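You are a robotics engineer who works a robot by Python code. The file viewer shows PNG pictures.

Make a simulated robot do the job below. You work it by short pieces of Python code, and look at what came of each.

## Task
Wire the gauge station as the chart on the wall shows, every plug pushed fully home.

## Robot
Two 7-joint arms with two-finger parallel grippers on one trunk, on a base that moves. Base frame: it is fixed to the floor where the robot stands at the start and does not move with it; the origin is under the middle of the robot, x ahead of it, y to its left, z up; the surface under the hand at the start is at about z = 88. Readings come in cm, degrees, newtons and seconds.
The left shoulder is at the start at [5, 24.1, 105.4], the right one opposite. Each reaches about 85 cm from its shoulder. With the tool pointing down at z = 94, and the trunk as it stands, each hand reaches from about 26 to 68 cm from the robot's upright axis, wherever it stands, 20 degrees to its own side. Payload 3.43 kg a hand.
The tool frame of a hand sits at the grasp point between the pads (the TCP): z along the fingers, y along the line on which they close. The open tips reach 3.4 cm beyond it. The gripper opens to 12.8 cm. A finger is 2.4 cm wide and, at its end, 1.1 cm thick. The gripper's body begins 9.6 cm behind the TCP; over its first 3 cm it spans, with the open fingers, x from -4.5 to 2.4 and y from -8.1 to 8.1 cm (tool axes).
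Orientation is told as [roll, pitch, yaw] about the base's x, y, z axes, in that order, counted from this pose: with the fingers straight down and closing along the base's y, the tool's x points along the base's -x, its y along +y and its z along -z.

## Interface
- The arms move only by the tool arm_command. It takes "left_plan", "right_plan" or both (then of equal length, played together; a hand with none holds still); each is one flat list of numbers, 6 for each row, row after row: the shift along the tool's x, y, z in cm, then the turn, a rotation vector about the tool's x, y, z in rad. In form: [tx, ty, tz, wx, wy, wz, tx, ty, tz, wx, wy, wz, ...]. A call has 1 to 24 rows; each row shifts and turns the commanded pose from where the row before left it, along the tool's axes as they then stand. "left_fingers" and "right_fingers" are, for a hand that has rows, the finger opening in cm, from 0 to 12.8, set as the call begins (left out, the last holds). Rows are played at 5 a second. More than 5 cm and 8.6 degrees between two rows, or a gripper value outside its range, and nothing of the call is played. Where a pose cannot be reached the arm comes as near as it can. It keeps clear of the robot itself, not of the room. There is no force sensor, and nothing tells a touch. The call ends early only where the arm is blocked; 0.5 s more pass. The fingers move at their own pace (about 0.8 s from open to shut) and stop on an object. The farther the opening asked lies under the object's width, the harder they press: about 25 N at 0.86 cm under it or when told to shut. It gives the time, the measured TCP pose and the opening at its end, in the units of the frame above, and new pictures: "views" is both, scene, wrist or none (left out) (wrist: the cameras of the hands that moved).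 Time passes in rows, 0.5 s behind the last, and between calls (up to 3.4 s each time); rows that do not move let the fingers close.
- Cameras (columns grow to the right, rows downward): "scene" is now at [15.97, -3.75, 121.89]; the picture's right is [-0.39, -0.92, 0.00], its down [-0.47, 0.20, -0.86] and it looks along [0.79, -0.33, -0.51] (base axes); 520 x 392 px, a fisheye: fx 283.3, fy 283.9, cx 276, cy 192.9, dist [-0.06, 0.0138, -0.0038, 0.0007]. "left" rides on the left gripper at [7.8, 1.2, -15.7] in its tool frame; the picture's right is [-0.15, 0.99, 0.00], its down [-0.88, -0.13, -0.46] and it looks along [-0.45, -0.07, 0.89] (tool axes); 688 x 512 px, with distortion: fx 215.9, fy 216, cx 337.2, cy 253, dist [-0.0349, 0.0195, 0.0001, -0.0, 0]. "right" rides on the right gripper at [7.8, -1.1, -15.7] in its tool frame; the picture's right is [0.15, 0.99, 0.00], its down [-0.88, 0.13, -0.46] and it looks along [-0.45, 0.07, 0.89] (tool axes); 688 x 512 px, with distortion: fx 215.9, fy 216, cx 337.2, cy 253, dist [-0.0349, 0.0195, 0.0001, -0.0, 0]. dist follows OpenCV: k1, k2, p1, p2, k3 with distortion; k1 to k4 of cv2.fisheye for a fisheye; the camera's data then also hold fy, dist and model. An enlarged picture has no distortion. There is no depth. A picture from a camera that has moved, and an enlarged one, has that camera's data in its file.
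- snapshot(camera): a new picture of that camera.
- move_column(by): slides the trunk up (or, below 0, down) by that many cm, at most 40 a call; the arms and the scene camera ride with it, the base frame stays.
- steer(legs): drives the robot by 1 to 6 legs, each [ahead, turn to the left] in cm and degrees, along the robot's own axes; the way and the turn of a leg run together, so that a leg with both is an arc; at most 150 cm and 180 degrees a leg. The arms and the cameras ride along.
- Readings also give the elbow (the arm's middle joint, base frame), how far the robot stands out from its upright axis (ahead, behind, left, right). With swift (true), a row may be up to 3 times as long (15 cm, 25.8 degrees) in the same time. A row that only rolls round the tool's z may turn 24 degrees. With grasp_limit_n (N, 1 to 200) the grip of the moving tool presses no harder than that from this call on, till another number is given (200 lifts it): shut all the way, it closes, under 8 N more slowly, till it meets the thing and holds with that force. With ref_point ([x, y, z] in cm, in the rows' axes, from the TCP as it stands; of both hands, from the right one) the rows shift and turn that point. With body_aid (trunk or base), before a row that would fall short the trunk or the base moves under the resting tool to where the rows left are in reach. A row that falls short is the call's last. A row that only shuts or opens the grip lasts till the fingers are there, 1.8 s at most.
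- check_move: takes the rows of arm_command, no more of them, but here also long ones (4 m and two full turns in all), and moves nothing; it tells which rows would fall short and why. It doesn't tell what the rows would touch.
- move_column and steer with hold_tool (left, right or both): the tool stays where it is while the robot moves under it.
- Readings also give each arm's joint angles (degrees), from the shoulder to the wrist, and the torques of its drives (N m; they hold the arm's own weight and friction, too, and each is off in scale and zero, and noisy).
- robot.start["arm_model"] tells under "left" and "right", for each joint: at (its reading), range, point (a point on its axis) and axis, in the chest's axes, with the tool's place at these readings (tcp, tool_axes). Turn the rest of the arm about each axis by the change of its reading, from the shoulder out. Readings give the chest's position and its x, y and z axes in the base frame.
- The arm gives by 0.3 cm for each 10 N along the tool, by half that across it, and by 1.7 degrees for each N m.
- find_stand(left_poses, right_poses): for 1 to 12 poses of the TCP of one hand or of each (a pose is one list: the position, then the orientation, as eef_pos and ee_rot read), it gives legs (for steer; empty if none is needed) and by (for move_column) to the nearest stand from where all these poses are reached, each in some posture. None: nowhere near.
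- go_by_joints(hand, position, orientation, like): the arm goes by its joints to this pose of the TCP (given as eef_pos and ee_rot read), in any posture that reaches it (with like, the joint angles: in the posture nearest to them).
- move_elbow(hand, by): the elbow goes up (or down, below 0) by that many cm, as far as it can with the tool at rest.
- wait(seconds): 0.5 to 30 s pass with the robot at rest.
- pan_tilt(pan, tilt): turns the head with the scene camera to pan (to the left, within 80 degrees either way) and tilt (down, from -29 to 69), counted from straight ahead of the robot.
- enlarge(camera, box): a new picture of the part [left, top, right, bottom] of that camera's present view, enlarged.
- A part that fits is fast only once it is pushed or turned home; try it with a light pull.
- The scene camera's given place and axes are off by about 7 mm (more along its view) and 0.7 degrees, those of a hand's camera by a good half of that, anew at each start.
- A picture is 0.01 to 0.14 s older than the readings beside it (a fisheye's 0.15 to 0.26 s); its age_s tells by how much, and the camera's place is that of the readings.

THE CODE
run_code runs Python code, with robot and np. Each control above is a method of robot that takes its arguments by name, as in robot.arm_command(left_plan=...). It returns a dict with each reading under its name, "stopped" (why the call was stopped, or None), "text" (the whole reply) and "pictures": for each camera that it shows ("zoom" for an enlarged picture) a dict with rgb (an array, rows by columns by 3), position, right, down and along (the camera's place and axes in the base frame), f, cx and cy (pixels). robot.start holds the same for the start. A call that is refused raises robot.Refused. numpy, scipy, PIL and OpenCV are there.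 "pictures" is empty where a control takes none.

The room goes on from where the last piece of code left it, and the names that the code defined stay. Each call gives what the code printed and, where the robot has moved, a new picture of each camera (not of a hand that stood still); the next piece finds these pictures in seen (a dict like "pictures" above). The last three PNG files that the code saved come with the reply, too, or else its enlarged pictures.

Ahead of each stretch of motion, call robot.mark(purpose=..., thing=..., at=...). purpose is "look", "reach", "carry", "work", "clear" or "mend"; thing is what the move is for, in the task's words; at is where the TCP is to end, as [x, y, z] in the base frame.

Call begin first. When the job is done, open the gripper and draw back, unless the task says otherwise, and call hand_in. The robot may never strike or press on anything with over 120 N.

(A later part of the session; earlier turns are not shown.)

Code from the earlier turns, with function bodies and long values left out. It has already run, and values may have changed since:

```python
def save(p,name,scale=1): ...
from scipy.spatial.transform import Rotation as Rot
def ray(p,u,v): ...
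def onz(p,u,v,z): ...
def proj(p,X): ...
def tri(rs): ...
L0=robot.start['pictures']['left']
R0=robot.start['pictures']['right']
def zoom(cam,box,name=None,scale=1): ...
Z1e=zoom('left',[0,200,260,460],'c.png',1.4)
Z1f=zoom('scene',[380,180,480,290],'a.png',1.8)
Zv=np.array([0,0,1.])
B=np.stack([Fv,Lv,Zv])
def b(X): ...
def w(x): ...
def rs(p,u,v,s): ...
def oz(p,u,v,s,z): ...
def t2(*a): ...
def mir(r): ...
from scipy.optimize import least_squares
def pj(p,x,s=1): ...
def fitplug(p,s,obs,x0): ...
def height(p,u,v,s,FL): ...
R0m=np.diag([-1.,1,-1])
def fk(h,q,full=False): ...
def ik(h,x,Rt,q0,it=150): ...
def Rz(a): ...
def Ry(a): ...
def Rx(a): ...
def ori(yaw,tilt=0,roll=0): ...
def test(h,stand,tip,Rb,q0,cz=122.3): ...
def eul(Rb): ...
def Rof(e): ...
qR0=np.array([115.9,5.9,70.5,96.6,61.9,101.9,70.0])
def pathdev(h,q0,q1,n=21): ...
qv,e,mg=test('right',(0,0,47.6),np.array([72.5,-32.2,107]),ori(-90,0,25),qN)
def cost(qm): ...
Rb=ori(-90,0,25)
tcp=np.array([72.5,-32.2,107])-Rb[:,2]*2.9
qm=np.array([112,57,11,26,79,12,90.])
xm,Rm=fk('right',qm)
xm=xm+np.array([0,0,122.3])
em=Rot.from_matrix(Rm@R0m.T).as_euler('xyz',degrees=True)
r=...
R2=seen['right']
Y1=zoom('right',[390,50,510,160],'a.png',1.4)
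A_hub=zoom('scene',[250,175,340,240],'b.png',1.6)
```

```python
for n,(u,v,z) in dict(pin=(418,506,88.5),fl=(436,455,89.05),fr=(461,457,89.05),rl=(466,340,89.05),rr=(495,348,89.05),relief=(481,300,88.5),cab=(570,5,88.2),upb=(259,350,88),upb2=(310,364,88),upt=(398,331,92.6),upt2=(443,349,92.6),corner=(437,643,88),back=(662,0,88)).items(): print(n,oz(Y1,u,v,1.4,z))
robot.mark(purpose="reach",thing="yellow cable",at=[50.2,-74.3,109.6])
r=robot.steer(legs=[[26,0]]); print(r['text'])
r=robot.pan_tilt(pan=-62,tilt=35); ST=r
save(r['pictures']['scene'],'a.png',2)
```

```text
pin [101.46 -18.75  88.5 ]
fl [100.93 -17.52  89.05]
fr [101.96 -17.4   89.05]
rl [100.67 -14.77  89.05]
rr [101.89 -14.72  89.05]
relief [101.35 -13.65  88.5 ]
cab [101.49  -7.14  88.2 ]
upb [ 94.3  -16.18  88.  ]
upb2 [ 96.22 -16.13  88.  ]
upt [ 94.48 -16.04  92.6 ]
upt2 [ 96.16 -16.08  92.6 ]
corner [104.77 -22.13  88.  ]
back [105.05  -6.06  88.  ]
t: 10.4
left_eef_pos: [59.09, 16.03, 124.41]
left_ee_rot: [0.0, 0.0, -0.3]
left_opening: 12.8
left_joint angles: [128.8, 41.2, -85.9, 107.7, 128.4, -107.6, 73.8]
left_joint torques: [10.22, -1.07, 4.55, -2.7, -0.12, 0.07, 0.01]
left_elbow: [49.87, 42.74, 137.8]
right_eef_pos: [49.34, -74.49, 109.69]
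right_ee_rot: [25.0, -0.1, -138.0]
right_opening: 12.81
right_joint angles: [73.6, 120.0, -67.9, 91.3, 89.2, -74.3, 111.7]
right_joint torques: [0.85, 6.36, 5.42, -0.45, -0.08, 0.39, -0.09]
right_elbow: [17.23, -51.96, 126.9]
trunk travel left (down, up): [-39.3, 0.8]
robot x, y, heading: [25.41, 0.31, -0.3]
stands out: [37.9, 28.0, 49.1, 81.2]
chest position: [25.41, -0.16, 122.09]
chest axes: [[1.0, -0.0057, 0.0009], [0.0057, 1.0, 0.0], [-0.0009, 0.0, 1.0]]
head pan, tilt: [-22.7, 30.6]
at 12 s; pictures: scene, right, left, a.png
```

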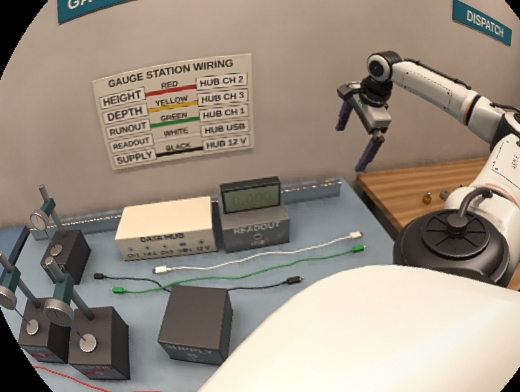

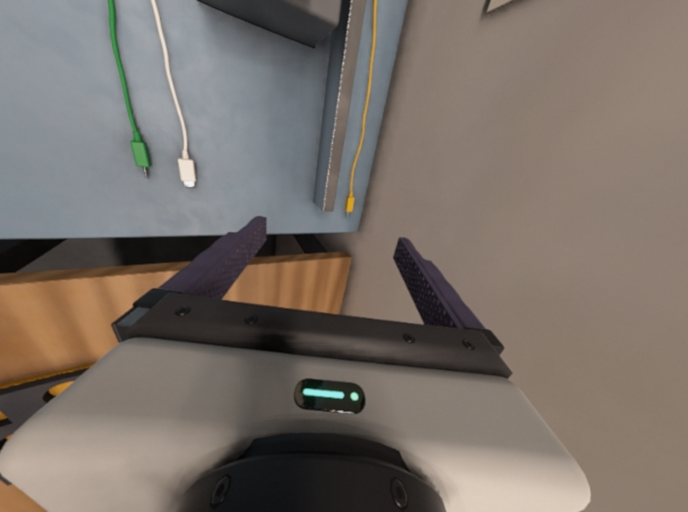

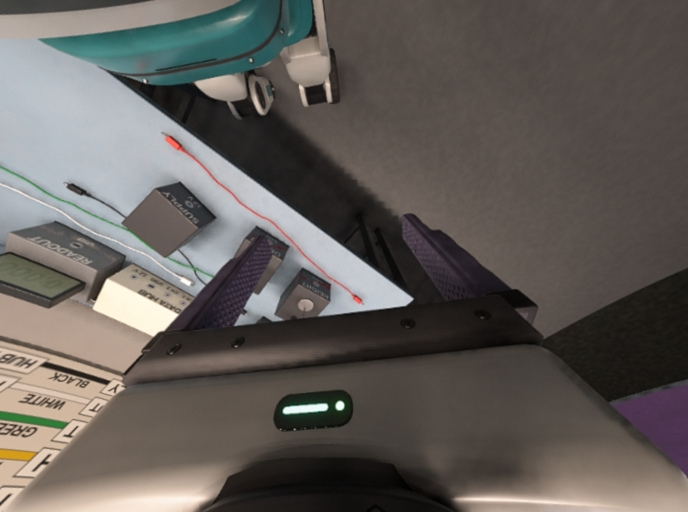

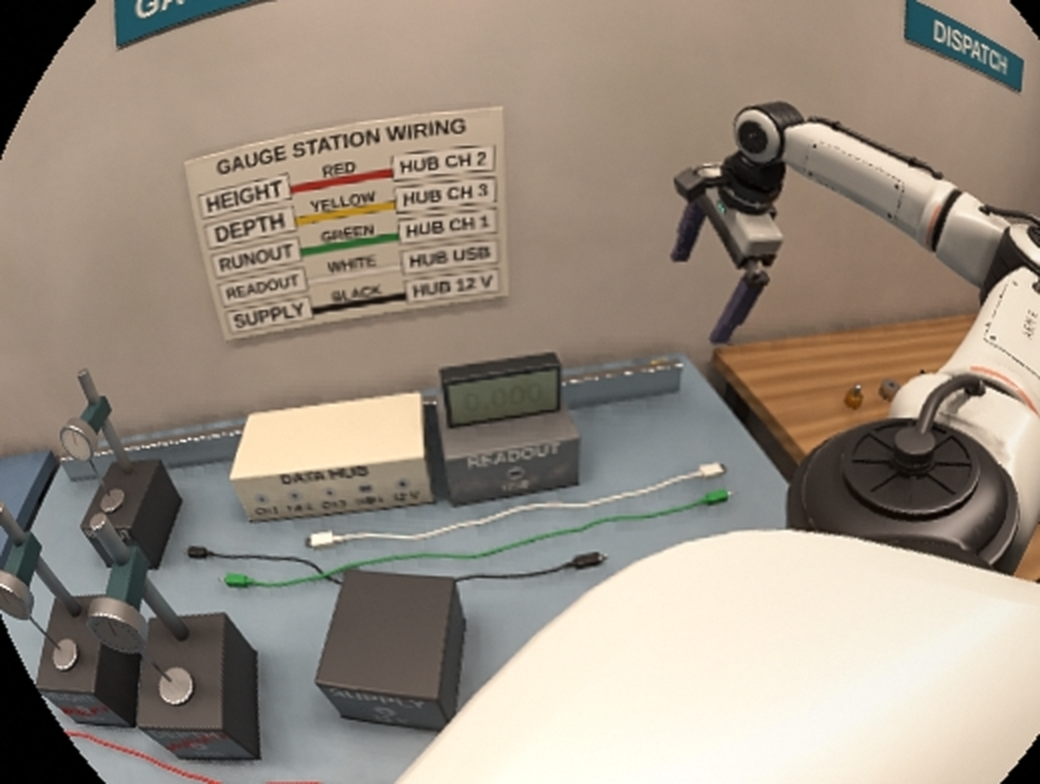

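```python
S3=seen['scene'];R3=seen['right'];L3=seen['left']
Y2=zoom('right',[285,155,405,245],'a.png',1.4)
G1=zoom('scene',[315,40,455,200],'b.png',1.8)
G2=zoom('right',[380,220,530,390],'c.png',1.4)
print(S3['position'],b(S3['position']))
```

```text
[ 37.05  -8.49 137.96] [ 31.25  21.63 137.96]
at 12 s; pictures: a.png, b.png, c.png
```

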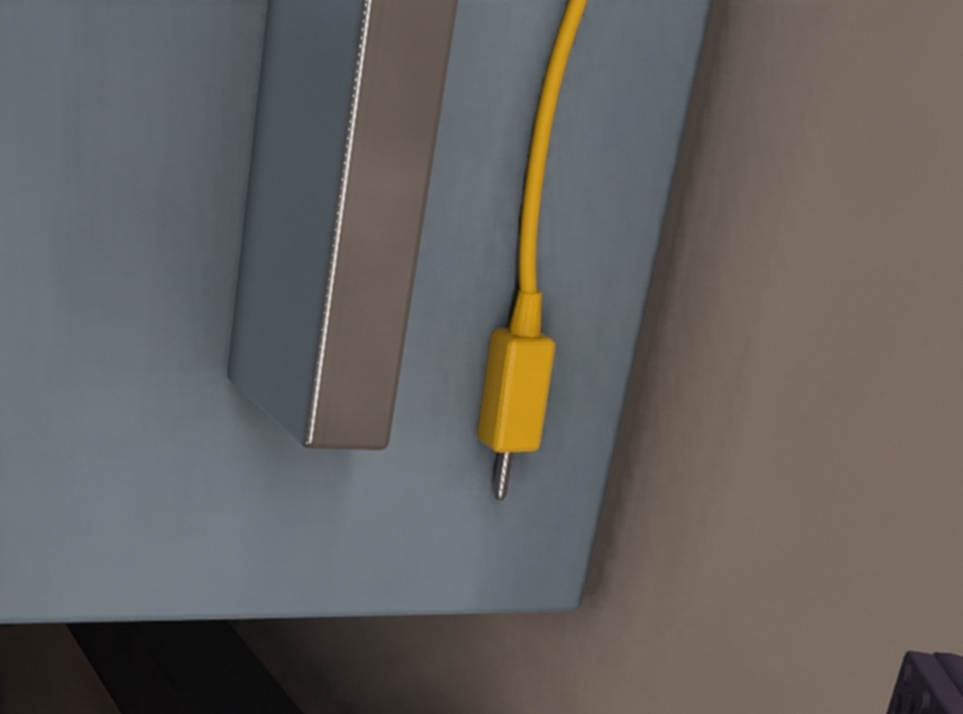

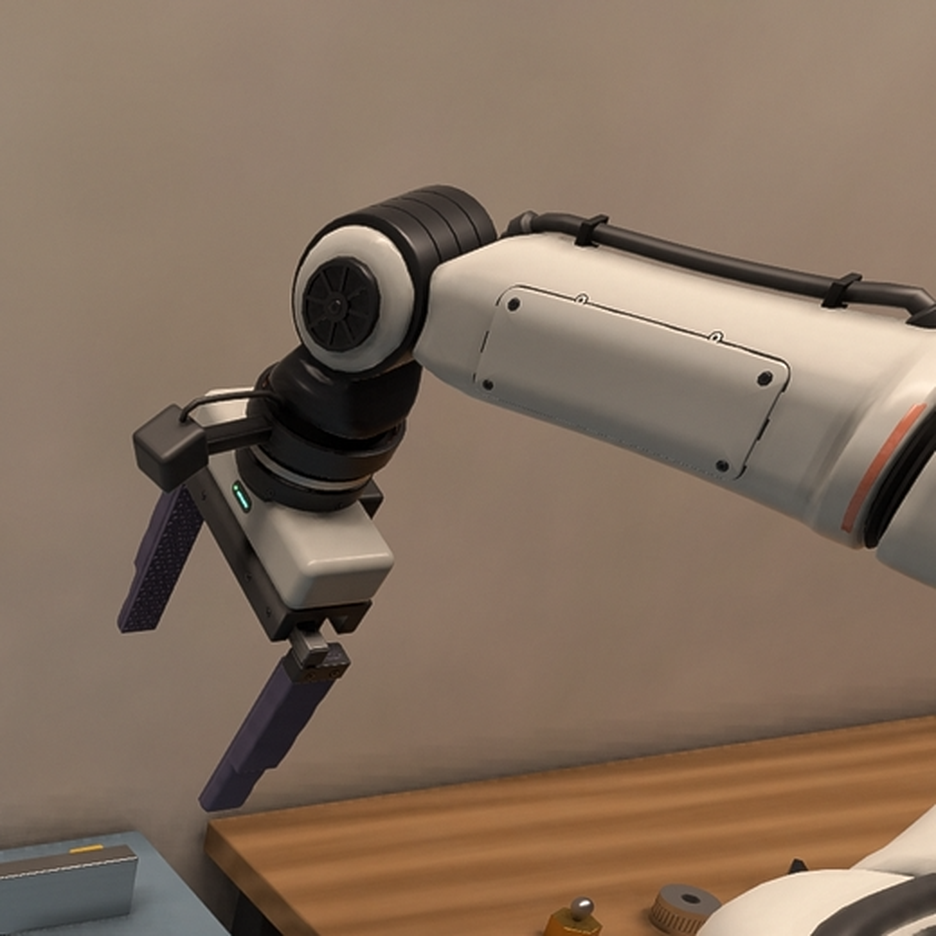

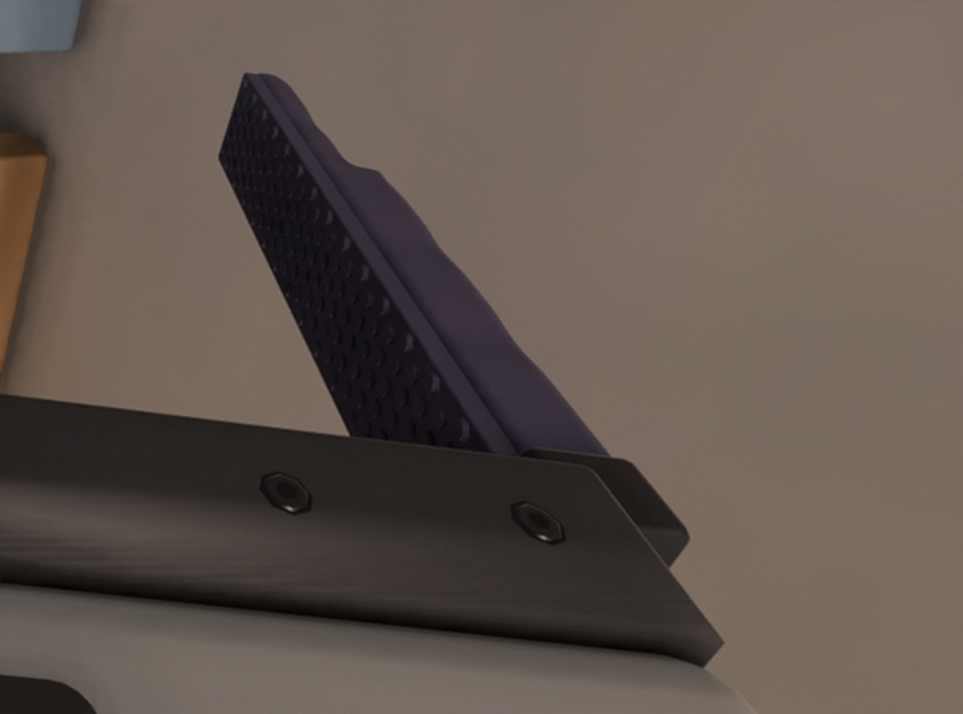

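```python
def pose(h,st=None):
    st=st or ST
    return b(st[h+'_eef_pos']),Rof(st[h+'_ee_rot'])
x,R=pose('right'); print(x)
def tray(p,u,v,s,h='right',st=None):
    x,R=pose(h,st); o,d=rs(p,u,v,s); return R.T@(b(o)-x),R.T@b(d)
def onplane(r,ax,val): o,d=r; return o+d*(val-o[ax])/d[ax]
print('cam',tray(G2,0,0,1.4)[0])
for n,(u,v),ax,val in [('tip inner +x',(246,73),1,6.4),('tip inner -x',(219,157),1,6.4),('tip outer',(275,77),0,1.2),('step a',(350,165),0,1.2),('step b',(380,172),0,1.2),('mid',(440,250),0,1.2),('mid2',(520,345),0,1.2),('top',(608,455),0,1.2),('rail lo',(595,467),0,2.1),('rail hi',(724,643),0,2.1)]:
    print(n,onplane(tray(G2,u,v,1.4),ax,val))
for n,(u,v) in [('body corner lo',(510,378)),('body corner hi',(590,490)),('body l lo',(127,340)),('body l hi',(0,460))]: print(n,onplane(tray(R3,u,v,1),0,2.2))
print()
for n,(u,v,z) in dict(pin=(500,499,88.5),fl=(497,451,89.05),fr=(540,451,89.05),rl=(511,336,89.05),rr=(556,337,89.05),relief=(529,292,88.5),cab=(577,5,88.2),upb=(229,379,88),upt=(305,447,92.6),upt2=(388,448,92.6),corner=(579,608,88),back=(711,0,88)).items(): print(n,oz(Y2,u,v,1.4,z))
print(t2((Y1,418,506,1.4),(Y2,500,499,1.4)),t2((Y1,443,349,1.4),(Y2,388,448,1.4)),t2((Y1,437,643,1.4),(Y2,579,608,1.4)))
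print('finger tips seen by head',[onplane(tray(G1,u,v,1.8),2,3.4) for u,v in [(120,632),(155,630),(203,810),(240,808)]])
print('wall: chart corner',t2((S3,510,296,2),(R3,487,12,1),(Z1e,238,517,1.4)))
```

```text
[ 88.52 -13.63 109.65]
cam [  7.91  -1.24 -15.79]
tip inner +x [0.31 6.4  4.77]
tip inner -x [-2.14  6.4   4.87]
tip outer [1.2  6.17 2.37]
step a [ 1.2  6.4 -1.6]
step b [ 1.2   6.91 -1.73]
mid [ 1.2   6.87 -4.22]
mid2 [ 1.2   6.93 -6.44]
top [ 1.2   6.93 -8.34]
rail lo [ 2.1   5.58 -9.53]
rail hi [  2.1    5.51 -11.32]
body corner lo [  2.2    5.17 -11.58]
body corner hi [  2.2    5.01 -13.88]
body l lo [  2.2   -6.34 -11.58]
body l hi [  2.2   -6.17 -13.9 ]

pin [101.26 -18.33  88.5 ]
fl [100.63 -16.93  89.05]
fr [101.82 -16.92  89.05]
rl [100.49 -14.18  89.05]
rr [101.69 -14.16  89.05]
relief [101.08 -13.28  88.5 ]
cab [101.23  -7.14  88.2 ]
upb [ 94.11 -15.65  88.  ]
upt [ 94.14 -15.7   92.6 ]
upt2 [ 96.   -15.71  92.6 ]
corner [104.53 -21.58  88.  ]
back [104.79  -6.66  88.  ]
(array([101.65, -18.61,  88.13]), array([0.18, 0.18])) (array([ 96.28, -15.93,  92.31]), array([0.16, 0.16])) (array([105.1 , -21.99,  87.48]), array([0.22, 0.22]))
finger tips seen by head [array([1.53, 6.08, 3.4 ]), array([-0.81,  5.94,  3.4 ]), array([ 1.3 , -7.69,  3.4 ]), array([-0.96, -7.9 ,  3.4 ])]
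wall: chart corner (array([106.2 ,   8.47, 101.43]), array([0.14, 0.45, 0.48]))
at 12 s; pictures: none, as the robot has not moved
```

```python
CR1=zoom('right',[215,200,315,275]);CR2=zoom('right',[365,215,465,290]);CL1=zoom('left',[215,215,315,290]);CL2=zoom('left',[370,195,470,270])
def tile(ps,name,nc=2,scale=1):
    ims=[p['rgb'] if isinstance(p,dict) else p for p in ps]
    H=max(i.shape[0] for i in ims);W=max(i.shape[1] for i in ims); nr=(len(ims)+nc-1)//nc
    o=np.zeros((H*nr,W*nc,3),np.uint8)
    for k,i in enumerate(ims): o[k//nc*H:k//nc*H+i.shape[0],k%nc*W:k%nc*W+i.shape[1]]=i
    save(o,name,scale)
def gam(p,g=0.6): return (255*((p['rgb'] if isinstance(p,dict) else p)/255.)**g).astype(np.uint8)
tile([gam(p) for p in (CR1,CR2,CL1,CL2)],'a.png')
SR1=zoom('right',[150,270,270,360]);SR2=zoom('right',[390,290,510,380]);SL1=zoom('left',[140,300,260,390]);SL2=zoom('left',[390,275,510,365])
tile([gam(p,.5) for p in (SR1,SR2,SL1,SL2)],'b.png')
print(CR1['rgb'].shape,CR1['f'],SR1['f'])
```

```text
(510, 688, 3) 1452.3 1202.4
at 12 s; pictures: a.png, b.png
```

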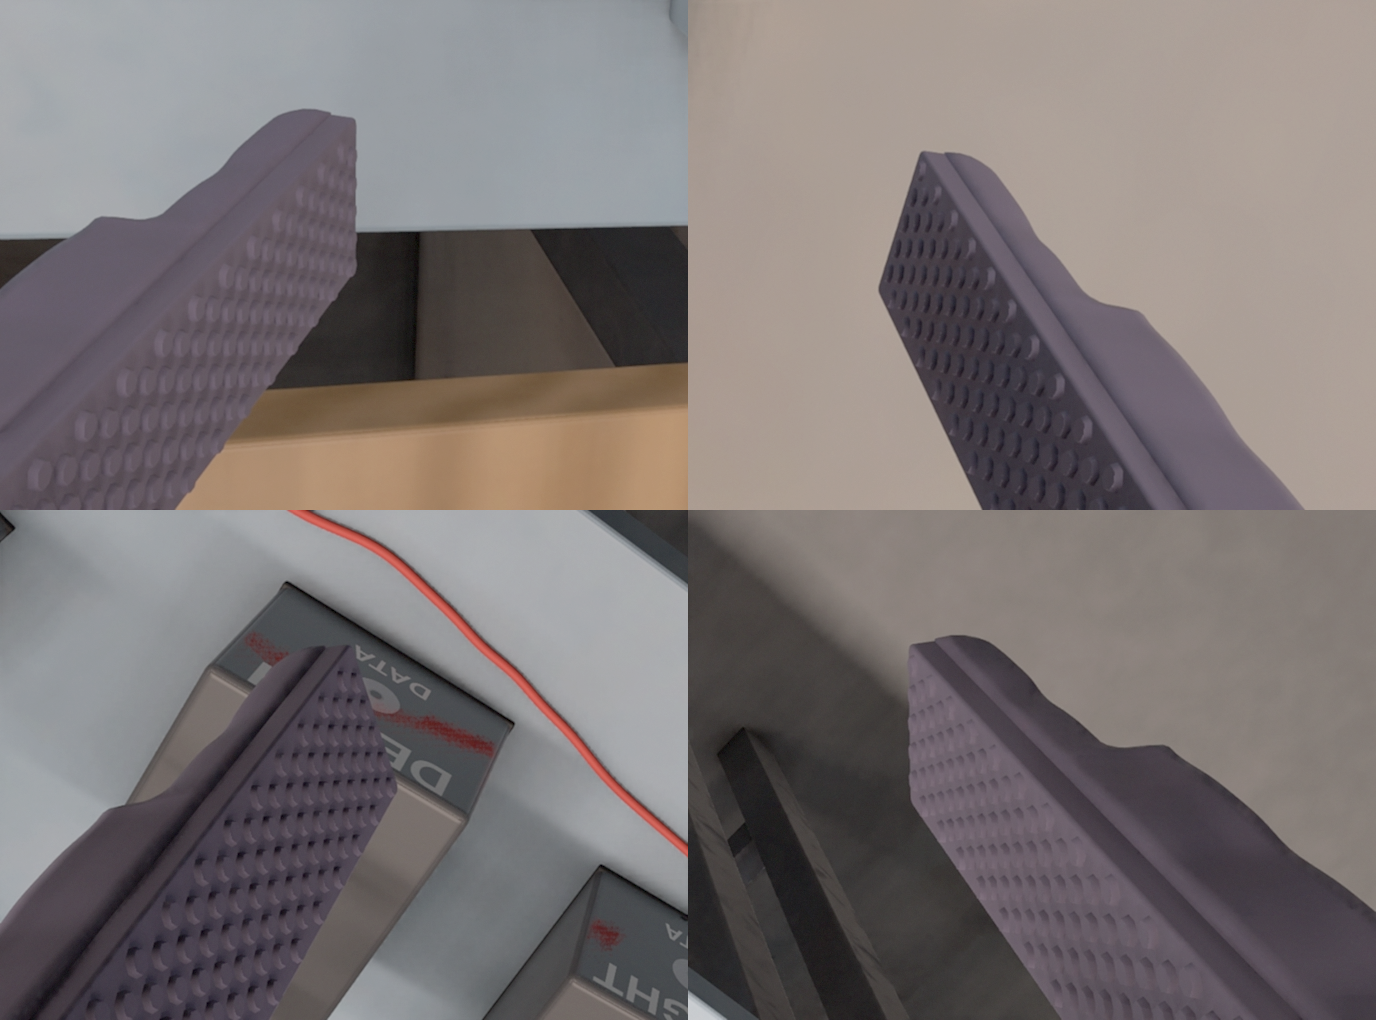

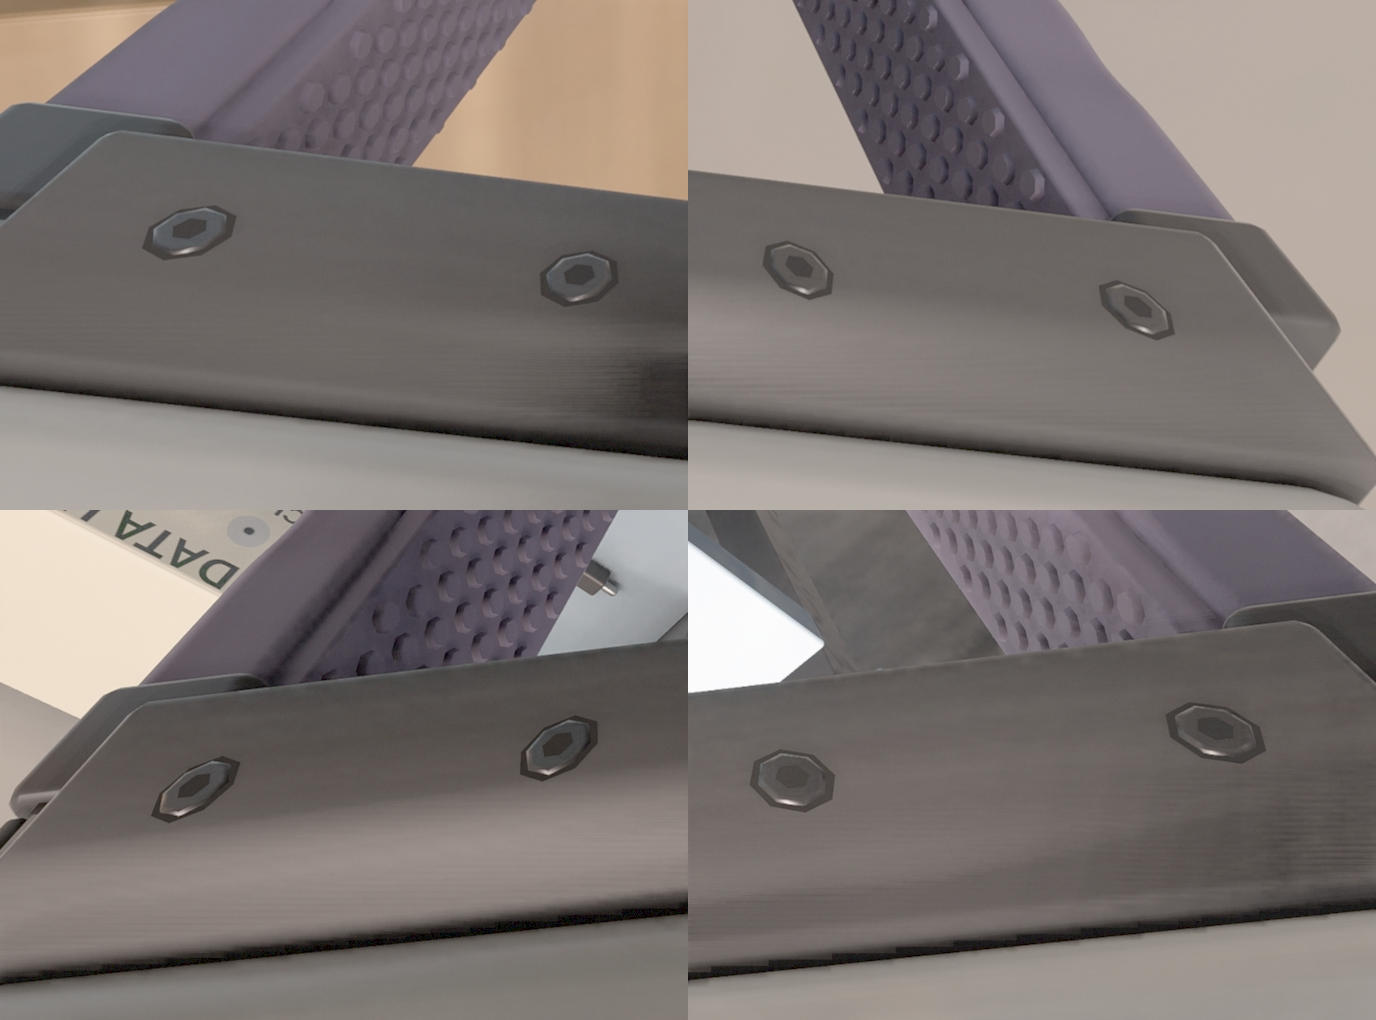

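```python
def orth(M):
    U,_,Vt=np.linalg.svd(M); return U@Vt
NOM={'left':(np.array([7.8,1.2,-15.7]),orth(np.array([[-0.15,0.99,0],[-0.88,-0.13,-0.46],[-0.45,-0.07,0.89]]).T)),
     'right':(np.array([7.8,-1.1,-15.7]),orth(np.array([[0.15,0.99,0],[-0.88,0.13,-0.46],[-0.45,0.07,0.89]]).T))}
def camtool(p,h,st):
    x,R=pose(h,st); return R.T@(b(p['position'])-x),R.T@B@np.stack([p['right'],p['down'],p['along']],1)
for h,p,st in (('right',R3,ST),('right',R0,robot.start),('left',L3,ST),('left',L0,robot.start)):
    c,M=camtool(p,h,st); print(h,c,np.degrees(Rot.from_matrix(M@NOM[h][1].T).as_rotvec()))
def nrm(p,u,v): return np.array([(u-p['cx'])/p['f'],(v-p['cy'])/p['f']])
obs=[('right',CR1,355,119,'tip',1,-1),('right',CR1,355,271,'tip',-1,-1),('right',CR2,922-688,151,'tip',1,1),('right',CR2,879-688,290,'tip',-1,1),
('left',CL1,350,645-510,'tip',1,-1),('left',CL1,396,787-510,'tip',-1,-1),('left',CL2,911-688,645-510,'tip',1,1),('left',CL2,912-688,799-510,'tip',-1,1),
('right',CR1,99,217,'step',1,-1),('right',CR2,1140-688,311,'step',1,1),('left',CL1,106,810-510,'step',1,-1),('left',CL2,1168-688,745-510,'step',1,1),
('right',SR1,189,232,'s2',1,-1),('right',SR1,579,278,'s1',1,-1),('right',SR2,798-688,270,'s1',1,1),('right',SR2,1137-688,310,'s2',1,1),
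('left',SL1,195,790-510,'s2',1,-1),('left',SL1,559,748-510,'s1',1,-1),('left',SL2,793-688,780-510,'s1',1,1),('left',SL2,1216-688,732-510,'s2',1,1),
('right',SR1,413,165,'edge',-1,-1),('right',SR2,885-688,193,'edge',-1,1),('left',SL1,541,657-510,'edge',-1,-1),('left',SL2,1005-688,654-510,'edge',-1,1)]
def ext(h,d): return NOM[h][0]+d[:3],Rot.from_rotvec(np.radians(d[3:6])).as_matrix()@NOM[h][1]
def gres(q):
    res=[];ke=0
    for h,p,u,v,k,sx,sy in obs:
        c,M=ext(h,q[:6] if h=='left' else q[6:12]); wx,ty,tz=q[12:15]
        if k=='tip': X=np.array([sx*wx,sy*ty,tz])
        elif k=='step': X=np.array([q[15],sy*q[16],q[17]])
        elif k=='edge': X=np.array([sx*wx,sy*ty,q[22+ke]]);ke+=1
        else: X=np.array([q[18],sy*(q[20] if k=='s1' else q[21]),q[19]])
        Y=M.T@(X-c); res+=list((Y[:2]/Y[2]-nrm(p,u,v))*p['f']/(1.5 if k[0]=='s' and k!='step' else 3))
    res+=list(q[:12]/np.array([.3,.3,.3,.35,.35,.35]*2))+[(q[12]-1.2)/.1,(q[13]-6.4)/.05,(q[14]-3.4)/.05]
    return np.array(res)
q0=np.r_[np.zeros(12),1.2,6.4,3.4,1.2,7.5,-1,2.1,-10,2.5,5,-4,-4,-4,-4]
rr=least_squares(gres,q0); print(rr.x,rr.cost); print(rr.fun); print(np.sqrt(np.diag(np.linalg.inv(rr.jac.T@rr.jac))))
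GQ=rr.x
```

```text
right [  7.91  -1.24 -15.79] [ 0.13  0.16 -0.02]
right [  7.55  -1.18 -15.82] [ 0.04 -0.03  0.18]
left [  7.83   1.28 -15.79] [-0.12  0.12 -0.19]
left [  7.83   1.26 -15.64] [-0.16 -0.03 -0.35]
[  0.04   0.17   0.3   -0.31  -0.23   0.17   0.47   0.41  -0.24   0.44   0.08  -0.29   1.15   6.39   3.4    1.18   7.9   -0.98   2.37 -10.32   2.86   5.22
  -5.67  -5.69  -5.72  -5.71] 6.839799672516816
[ 0.09  0.05 -0.2  -0.3  -0.05 -0.06 -0.09 -0.09  0.03 -0.19  0.56  0.37 -0.3  -0.07  0.1   0.67 -0.27  0.08  0.36  0.21  0.27 -0.15 -0.34 -0.1   0.1   0.16
 -0.09  0.08  0.04 -0.15  0.14 -0.19  0.08 -0.16  0.01  0.2  -0.1   0.1   0.09 -0.06  0.04  0.03 -0.42  0.2  -0.85 -0.47  0.38 -0.27  0.12  0.58  1.   -0.89
 -0.64  0.49  1.58  1.35 -0.8   1.24  0.24 -0.84 -0.51 -0.23 -0.03]
[0.07 0.05 0.13 0.1  0.18 0.1  0.07 0.03 0.13 0.07 0.18 0.09 0.02 0.04 0.05 0.13 0.15 0.28 0.11 0.14 0.06 0.1  0.09 0.09 0.09 0.09]
at 12 s; pictures: none, as the robot has not moved
```

```python
EXT={'left':ext('left',GQ[:6]),'right':ext('right',GQ[6:12])}
NOM['left']=(np.array([7.8,1.2,-15.7]),NOM['left'][1]);NOM['right']=(np.array([7.8,-1.13,-15.7]),NOM['right'][1])
def toolpose(h,st,p=None):
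    x,R=pose(h,st)
    if p is not None:
        R2=B@np.stack([p['right'],p['down'],p['along']],1)@NOM[h][1].T
        R=orth(R+R2); x=(x+b(p['position'])-R@NOM[h][0])/2
    return x,R
def fix(p,h,st):
    x,R=toolpose(h,st,p); c,M=EXT[h]; q=dict(p); q['position']=w(x+R@c); W=B.T@R@M
    q['right'],q['down'],q['along']=W[:,0],W[:,1],W[:,2]; q['tool']=(x,R); return q
def hz(h,box,name=None,scale=1):
    return fix(zoom(h,box,name,scale),h,ST)
def zat(cam,X,half,name=None,scale=1):
    p=robot.snapshot(camera=cam)['pictures'][cam]
    if cam!='scene': p=fix(p,cam,ST)
    u,v=pj(p,X)[0]; H,W=p['rgb'].shape[:2]; a=W/H if cam!='scene' else 1
    box=[max(0,u-half*a),max(0,v-half),min(W,u+half*a),min(H,v+half)]
    z=zoom(cam,box,name,scale)
    return z if cam=='scene' else fix(z,cam,ST)
U1=zat('scene',[80,31.8,91.7],22);U2=zat('scene',[79,13.5,91.7],22);U3=zat('scene',[74,39,88.5],25);U4=zat('scene',[74,52,88.5],30)
tile([U1,U2,U3,U4],'a.png',2,1.3)
U5=hz('right',[115,120,225,202],'b.png',1.5)
U6=hz('left',[120,230,240,330],'c.png',1.5)
```

```text
at 12 s; pictures: a.png, b.png, c.png
```

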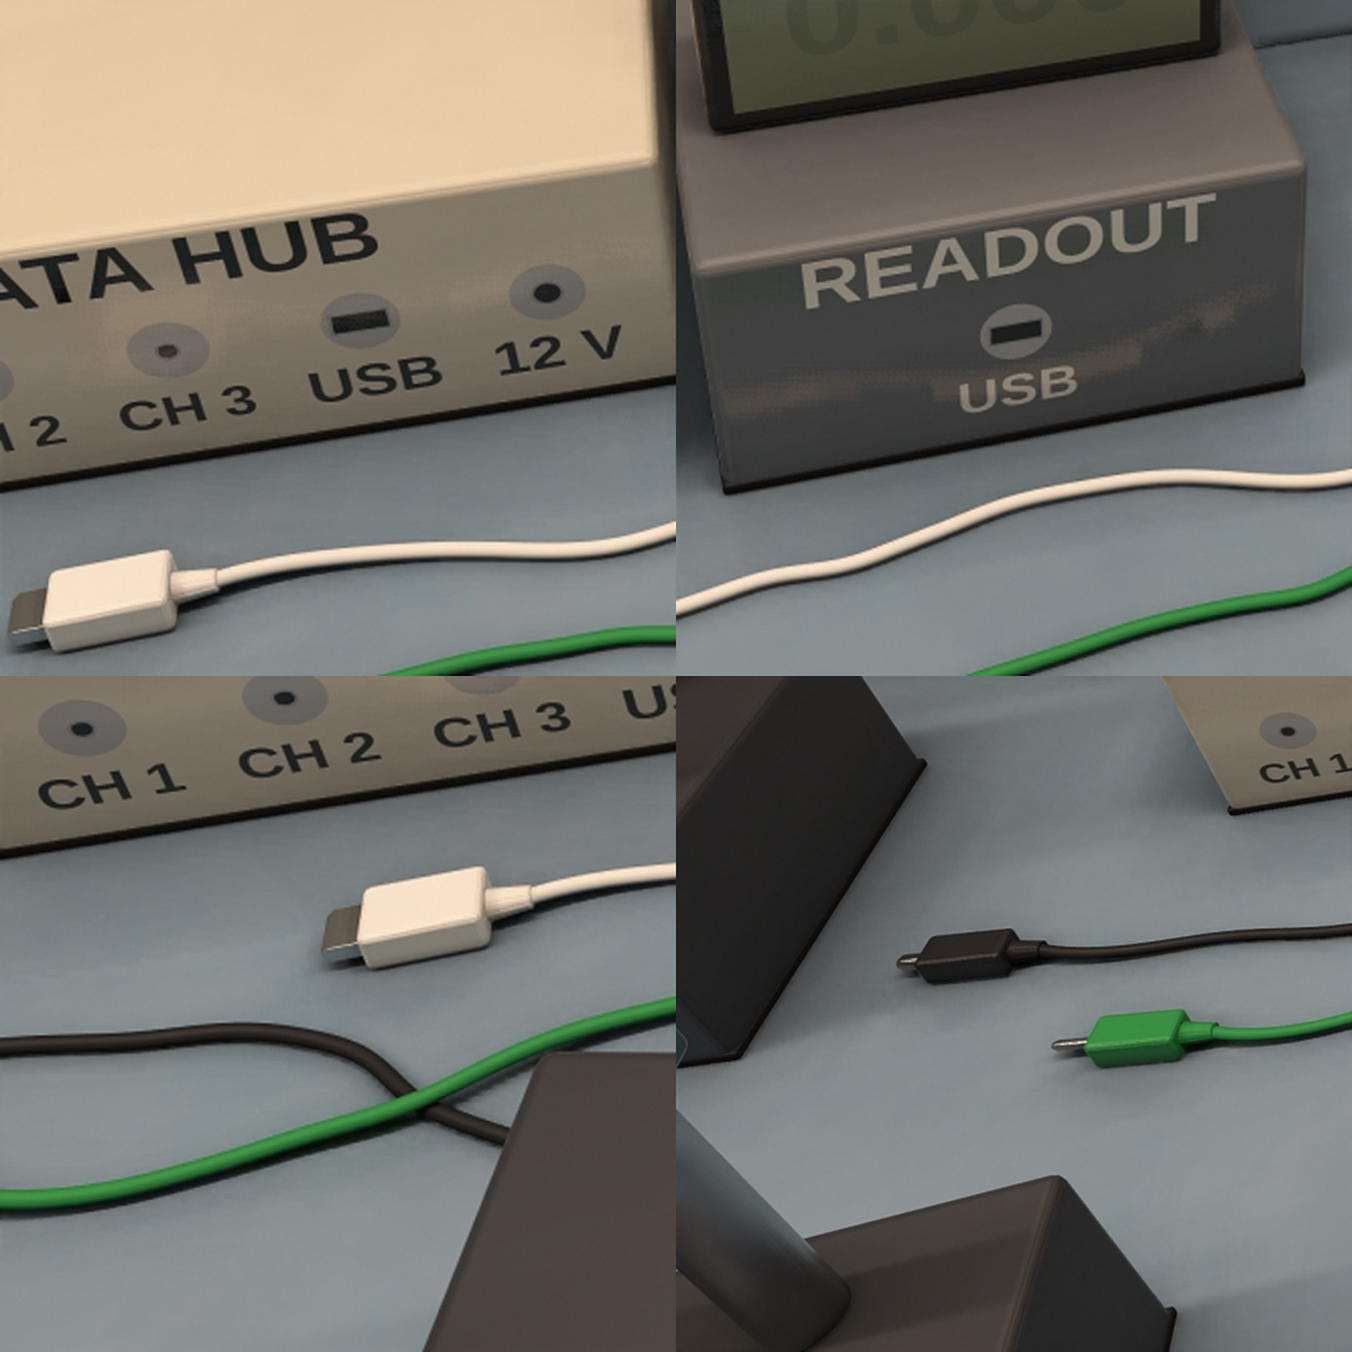

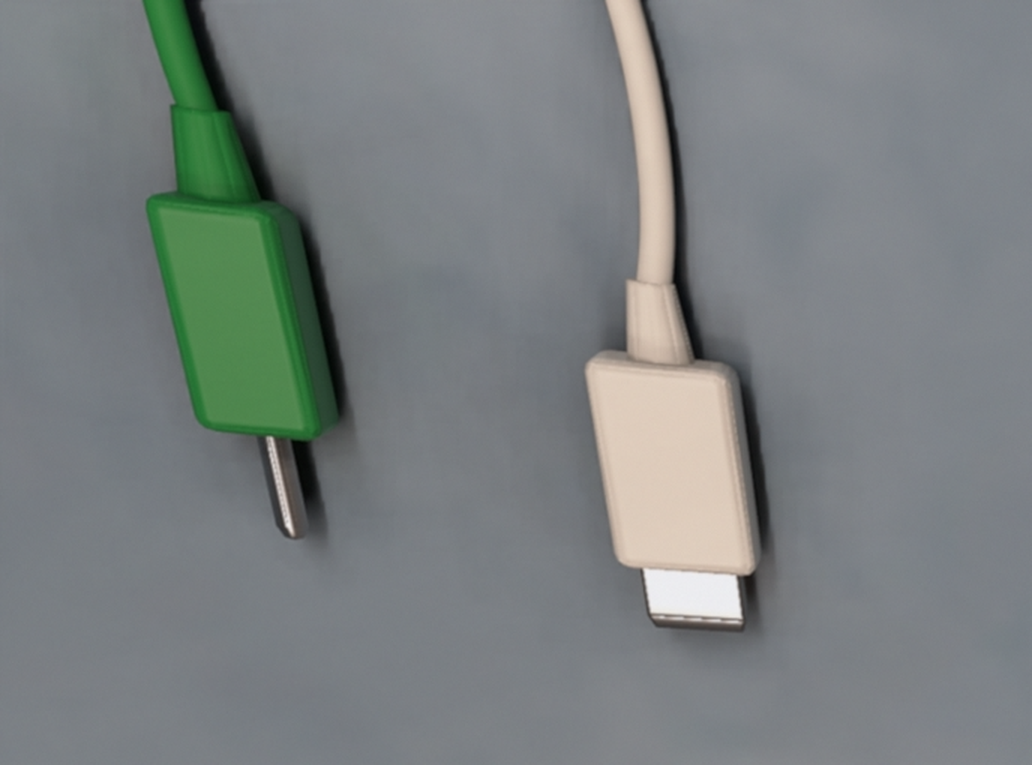

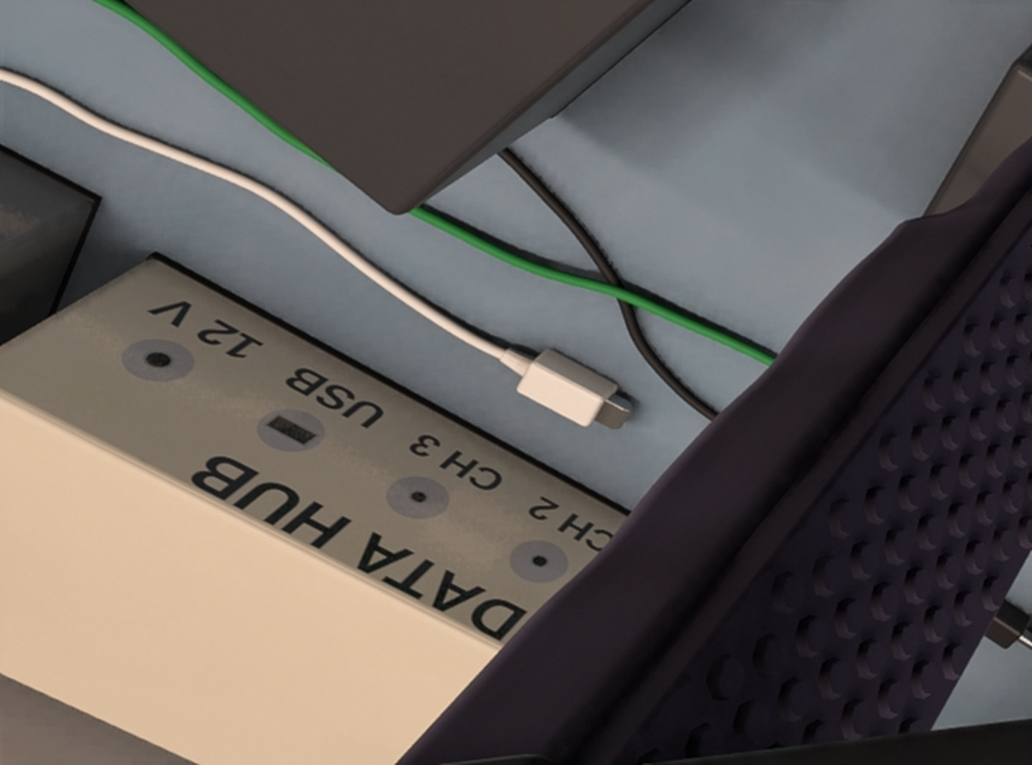

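```python
def fitplug(p,s,obs,x0,dims=None,z0=88):
    def pts(q):
        F,L,a=q[:3]; l,wd,h,pl=q[3:] if dims is None else dims
        a=np.radians(a); u=np.array([np.cos(a),np.sin(a),0]); v=np.array([-u[1],u[0],0]); c=np.array([F,L,z0])
        return np.array([c+u*(l/2+pl)+Zv*h/2 if k[0]=='pin' else c-u*(l/2+1.0)+Zv*h/2 if k[0]=='rel' else c+u*k[0]*l/2+v*k[1]*wd/2+Zv*h*k[2] for k in obs])
    t=np.array([k[-1] for k in obs],float)
    r=least_squares(lambda q:(pj(p,pts(q),s)-t).ravel(),x0); return r.x,np.round(np.abs(r.fun).max(),1)
print('wh2',fitplug(U5,1.5,[(-1,-1,1,(586,360)),(-1,1,1,(733,367)),(1,-1,1,(615,568)),(1,1,1,(755,576)),('pin',(697,627)),('rel',(653,282))],[77,-10,-90,2.7,1.6,1,1]))
print('grn2',fitplug(U5,1.5,[(-1,-1,1,(146,199)),(-1,1,1,(272,209)),(1,-1,1,(197,430)),(1,1,1,(316,440)),(1,1,0,(341,420)),(-1,1,0,(300,208)),('pin',(295,539)),('rel',(199,107))],[72,-10,-90,2.7,1.2,1,1.4]))
print('wh1 head',fitplug(U3,1.3,[(1,-1,1,(366,888-676)),(-1,-1,1,(485,866-676)),(1,1,1,(359,944-676)),(-1,1,1,(483,920-676)),(1,1,0,(366,969-676)),(-1,1,0,(490,944-676)),('pin',(324,937-676)),('rel',(533,897-676))],[75,39,90,2.7,1.6,1,1]))
print('wh1 left',fitplug(U6,1.5,[(1,-1,1,(589,428)),(-1,-1,1,(516,392)),(1,1,1,(609,396)),(-1,1,1,(535,361)),('pin',(627,417)),('rel',(504,355))],[75,39,90],dims=(2.7,1.6,.9,1)))
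print('USB',t2((U1,360,321,1.3),(U6,292,430,1.5),(A_hub,475,422,1.6)))
print('12V',t2((U1,547,292,1.3),(U6,158,360,1.5),(A_hub,606,457,1.6)))
print('CH3',t2((U1,168,350,1.3),(U6,418,497,1.5),(A_hub,348,388,1.6)))
print('CH2',t2((U3,285,698-676,1.3),(U6,539,561,1.5),(A_hub,228,356,1.6)))
for p,s,pts in ((U6,1.5,[(152,254),(630,512)]),(U1,1.3,[(670,386),(0,491)]),(A_hub,1.6,[(37,396),(695,581)])):
    a,c=[oz(p,u,v,s,88) for u,v in pts]; print(a,c,np.degrees(np.arctan2(-(c-a)[0]*np.sign((c-a)[1]),abs((c-a)[1]))))
```

```text
wh2 (array([ 76.25, -11.34, -91.46,   2.81,   1.68,   0.69,   0.86]), np.float64(5.4))
grn2 (array([ 71.88,  -9.86, -91.43,   2.68,   1.19,   1.26,   1.44]), np.float64(4.4))
wh1 head (array([75.78, 37.79, 90.02,  2.75,  1.66,  0.89,  0.96]), np.float64(2.0))
wh1 left (array([76.32, 38.26, 90.96]), np.float64(4.6))
USB (array([81.04, 31.79, 91.28]), array([0.19, 0.2 , 0.03]))
12V (array([80.84, 27.17, 91.31]), array([0.19, 0.18, 0.04]))
CH3 (array([81.14, 36.41, 91.35]), array([0.18, 0.23, 0.07]))
CH2 (array([81.3 , 41.01, 91.35]), array([0.2 , 0.27, 0.08]))
[80.46 24.13 88.  ] [81.18 42.3  88.  ] -2.2600576933054226
[79.76 24.44 88.  ] [80.46 41.06 88.  ] -2.405017000623787
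[80.59 48.36 88.  ] [79.96 23.66 88.  ] -1.4550312454356173
at 12 s; pictures: none, as the robot has not moved
```

```python
from scipy.interpolate import PchipInterpolator
TIP=np.array([0,0,3.4])
def P2T(P):
    R=ori(*P[3:6]); return np.array(P[:3],float)-R@TIP,R
def T2P(x,R,yref=0):
    a=Rot.from_matrix(R@R0m.T).as_euler('ZXY',degrees=True)
    return np.r_[x+R@TIP,yref+(a[0]-yref+180)%360-180,-a[2],a[1]]
def cur(h,yref=0): return T2P(*pose(h),yref)
CMD={}
def rows_of(Ps):
    out=[]
    for A_,B_ in zip(Ps[:-1],Ps[1:]):
        x0,Ra=P2T(A_);x1,Rb_=P2T(B_)
        out.append(np.r_[Ra.T@(x1-x0),Rot.from_matrix(Ra.T@Rb_).as_rotvec()])
    return np.array(out)
def plan(Ps,v=4.0,wv=7.5,nmin=2,n=None,ease=True):
    Ps=np.array(Ps,float)
    def seglen(Q):
        r=rows_of(Q); return np.maximum(np.linalg.norm(r[:,:3],axis=1)/v,np.degrees(np.linalg.norm(r[:,3:],axis=1))/wv)+1e-6
    s=np.r_[0,np.cumsum(np.maximum(np.linalg.norm(np.diff(Ps[:,:3],axis=0),axis=1)/v,np.abs(np.diff(Ps[:,3:],axis=0)).max(1)/wv)+1e-6)]
    f=PchipInterpolator(s,Ps); D=f(np.linspace(0,s[-1],200)); c=np.r_[0,np.cumsum(seglen(D))]
    if n is None: n=max(nmin,int(np.ceil(c[-1]+(1.2 if ease else 0))))
    wts=np.ones(n)
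    if ease and n>=3: wts[0]=.55; wts[-1]=.4
    t=np.r_[0,np.cumsum(wts)]/wts.sum()*c[-1]
    return f(np.interp(t,c,np.linspace(0,s[-1],200)))
def send(h,Q,fingers=None,extra=0,**kw):
    global ST
    rows=rows_of(Q)
    if extra: rows=np.r_[rows,np.zeros((extra,6))]
    for i in range(0,len(rows),24):
        a={h+'_plan':[float(x) for x in rows[i:i+24].ravel()]}
        if fingers is not None: a[h+'_fingers']=fingers
        ST=robot.arm_command(**a,**kw)
        if ST['stopped']: print('STOPPED',ST['stopped']);break
    CMD[h]=np.array(Q[-1]); rep(h)
def rep(h):
    c=cur(h,CMD[h][3]); print(h,'t',ST['t'],'at',c,'err',c-CMD[h],'open',ST[h+'_opening'],'q',ST[h+'_joint angles'],'elbow',b(ST[h+'_elbow']))
def chk(h,Q):
    rows=rows_of(Q); print(len(rows),'rows:',robot.check_move(**{h+'_plan':[float(x) for x in rows[:24].ravel()]})['text'])
def mark(purpose,thing,P): robot.mark(purpose=purpose,thing=thing,at=[float(round(x,1)) for x in w(P2T(P)[0])])
P0=cur('right',-90);print(P0)
Q=plan([P0,[78,4,107.5,-25,8,8],[75,26,103,50,14,0],[76,37.3,93,90.5,15,0]],v=4.5,wv=8.3); print(Q); chk('right',Q)
```

```text
[ 89.96 -13.64 106.57 -90.35   0.11  25.  ]
[[ 89.96 -13.64 106.57 -90.35   0.11  25.  ]
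 [ 88.89 -12.52 106.74 -86.02   0.71  23.58]
 [ 86.98 -10.46 107.   -78.17   1.78  21.06]
 [ 85.16  -8.39 107.19 -70.33   2.81  18.65]
 [ 83.46  -6.3  107.32 -62.5    3.81  16.37]
 [ 81.91  -4.19 107.41 -54.67   4.77  14.24]
 [ 80.55  -2.05 107.47 -46.83   5.69  12.29]
 [ 79.4    0.11 107.49 -38.98   6.56  10.54]
 [ 78.5    2.29 107.5  -31.11   7.39   9.01]
 [ 77.88   4.5  107.5  -23.21   8.17   7.73]
 [ 77.37   6.76 107.41 -15.33   8.94   6.51]
 [ 76.9    9.05 107.2   -7.45   9.71   5.32]
 [ 76.46  11.36 106.89   0.42  10.47   4.17]
 [ 76.07  13.7  106.47   8.28  11.2    3.1 ]
 [ 75.72  16.05 105.97  16.15  11.88   2.14]
 [ 75.44  18.4  105.39  24.02  12.51   1.32]
 [ 75.22  20.74 104.73  31.91  13.07   0.67]
 [ 75.07  23.06 104.01  39.81  13.54   0.22]
 [ 75.    25.35 103.23  47.72  13.91   0.01]
 [ 75.02  27.6  102.25  55.64  14.2    0.  ]
 [ 75.12  29.84 100.71  63.56  14.46   0.  ]
 [ 75.29  32.05  98.73  71.48  14.69   0.  ]
 [ 75.54  34.25  96.44  79.41  14.86   0.  ]
 [ 75.86  36.43  93.99  87.33  14.98   0.  ]
 [ 76.    37.3   93.    90.5   15.     0.  ]]
24 rows: every row is in reach
at 12 s; pictures: scene
```

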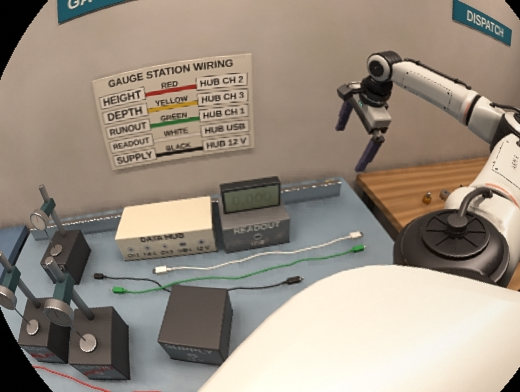

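```python
mark('reach','white cable plug',Q[-1]); send('right',Q,fingers=3.2)
V1=zat('right',[76,38,88.5],45,'a.png',1.5)
V1h=zat('right',[81,36,91.5],75,'b.png',1.5)
V1s=zat('scene',[76,38,90.5],35,'c.png',1.5)
```

```text
right t 17.6 at [75.68 37.01 93.01 90.67 14.8  -0.1 ] err [-0.32 -0.29  0.01  0.17 -0.2  -0.1 ] open 3.16 q [62.6, 57.2, -57.9, 94.2, 78.9, -84.8, -11.4] elbow [ 67.96   1.37 114.59]
at 18 s; pictures: scene, right, a.png, b.png, c.png
```

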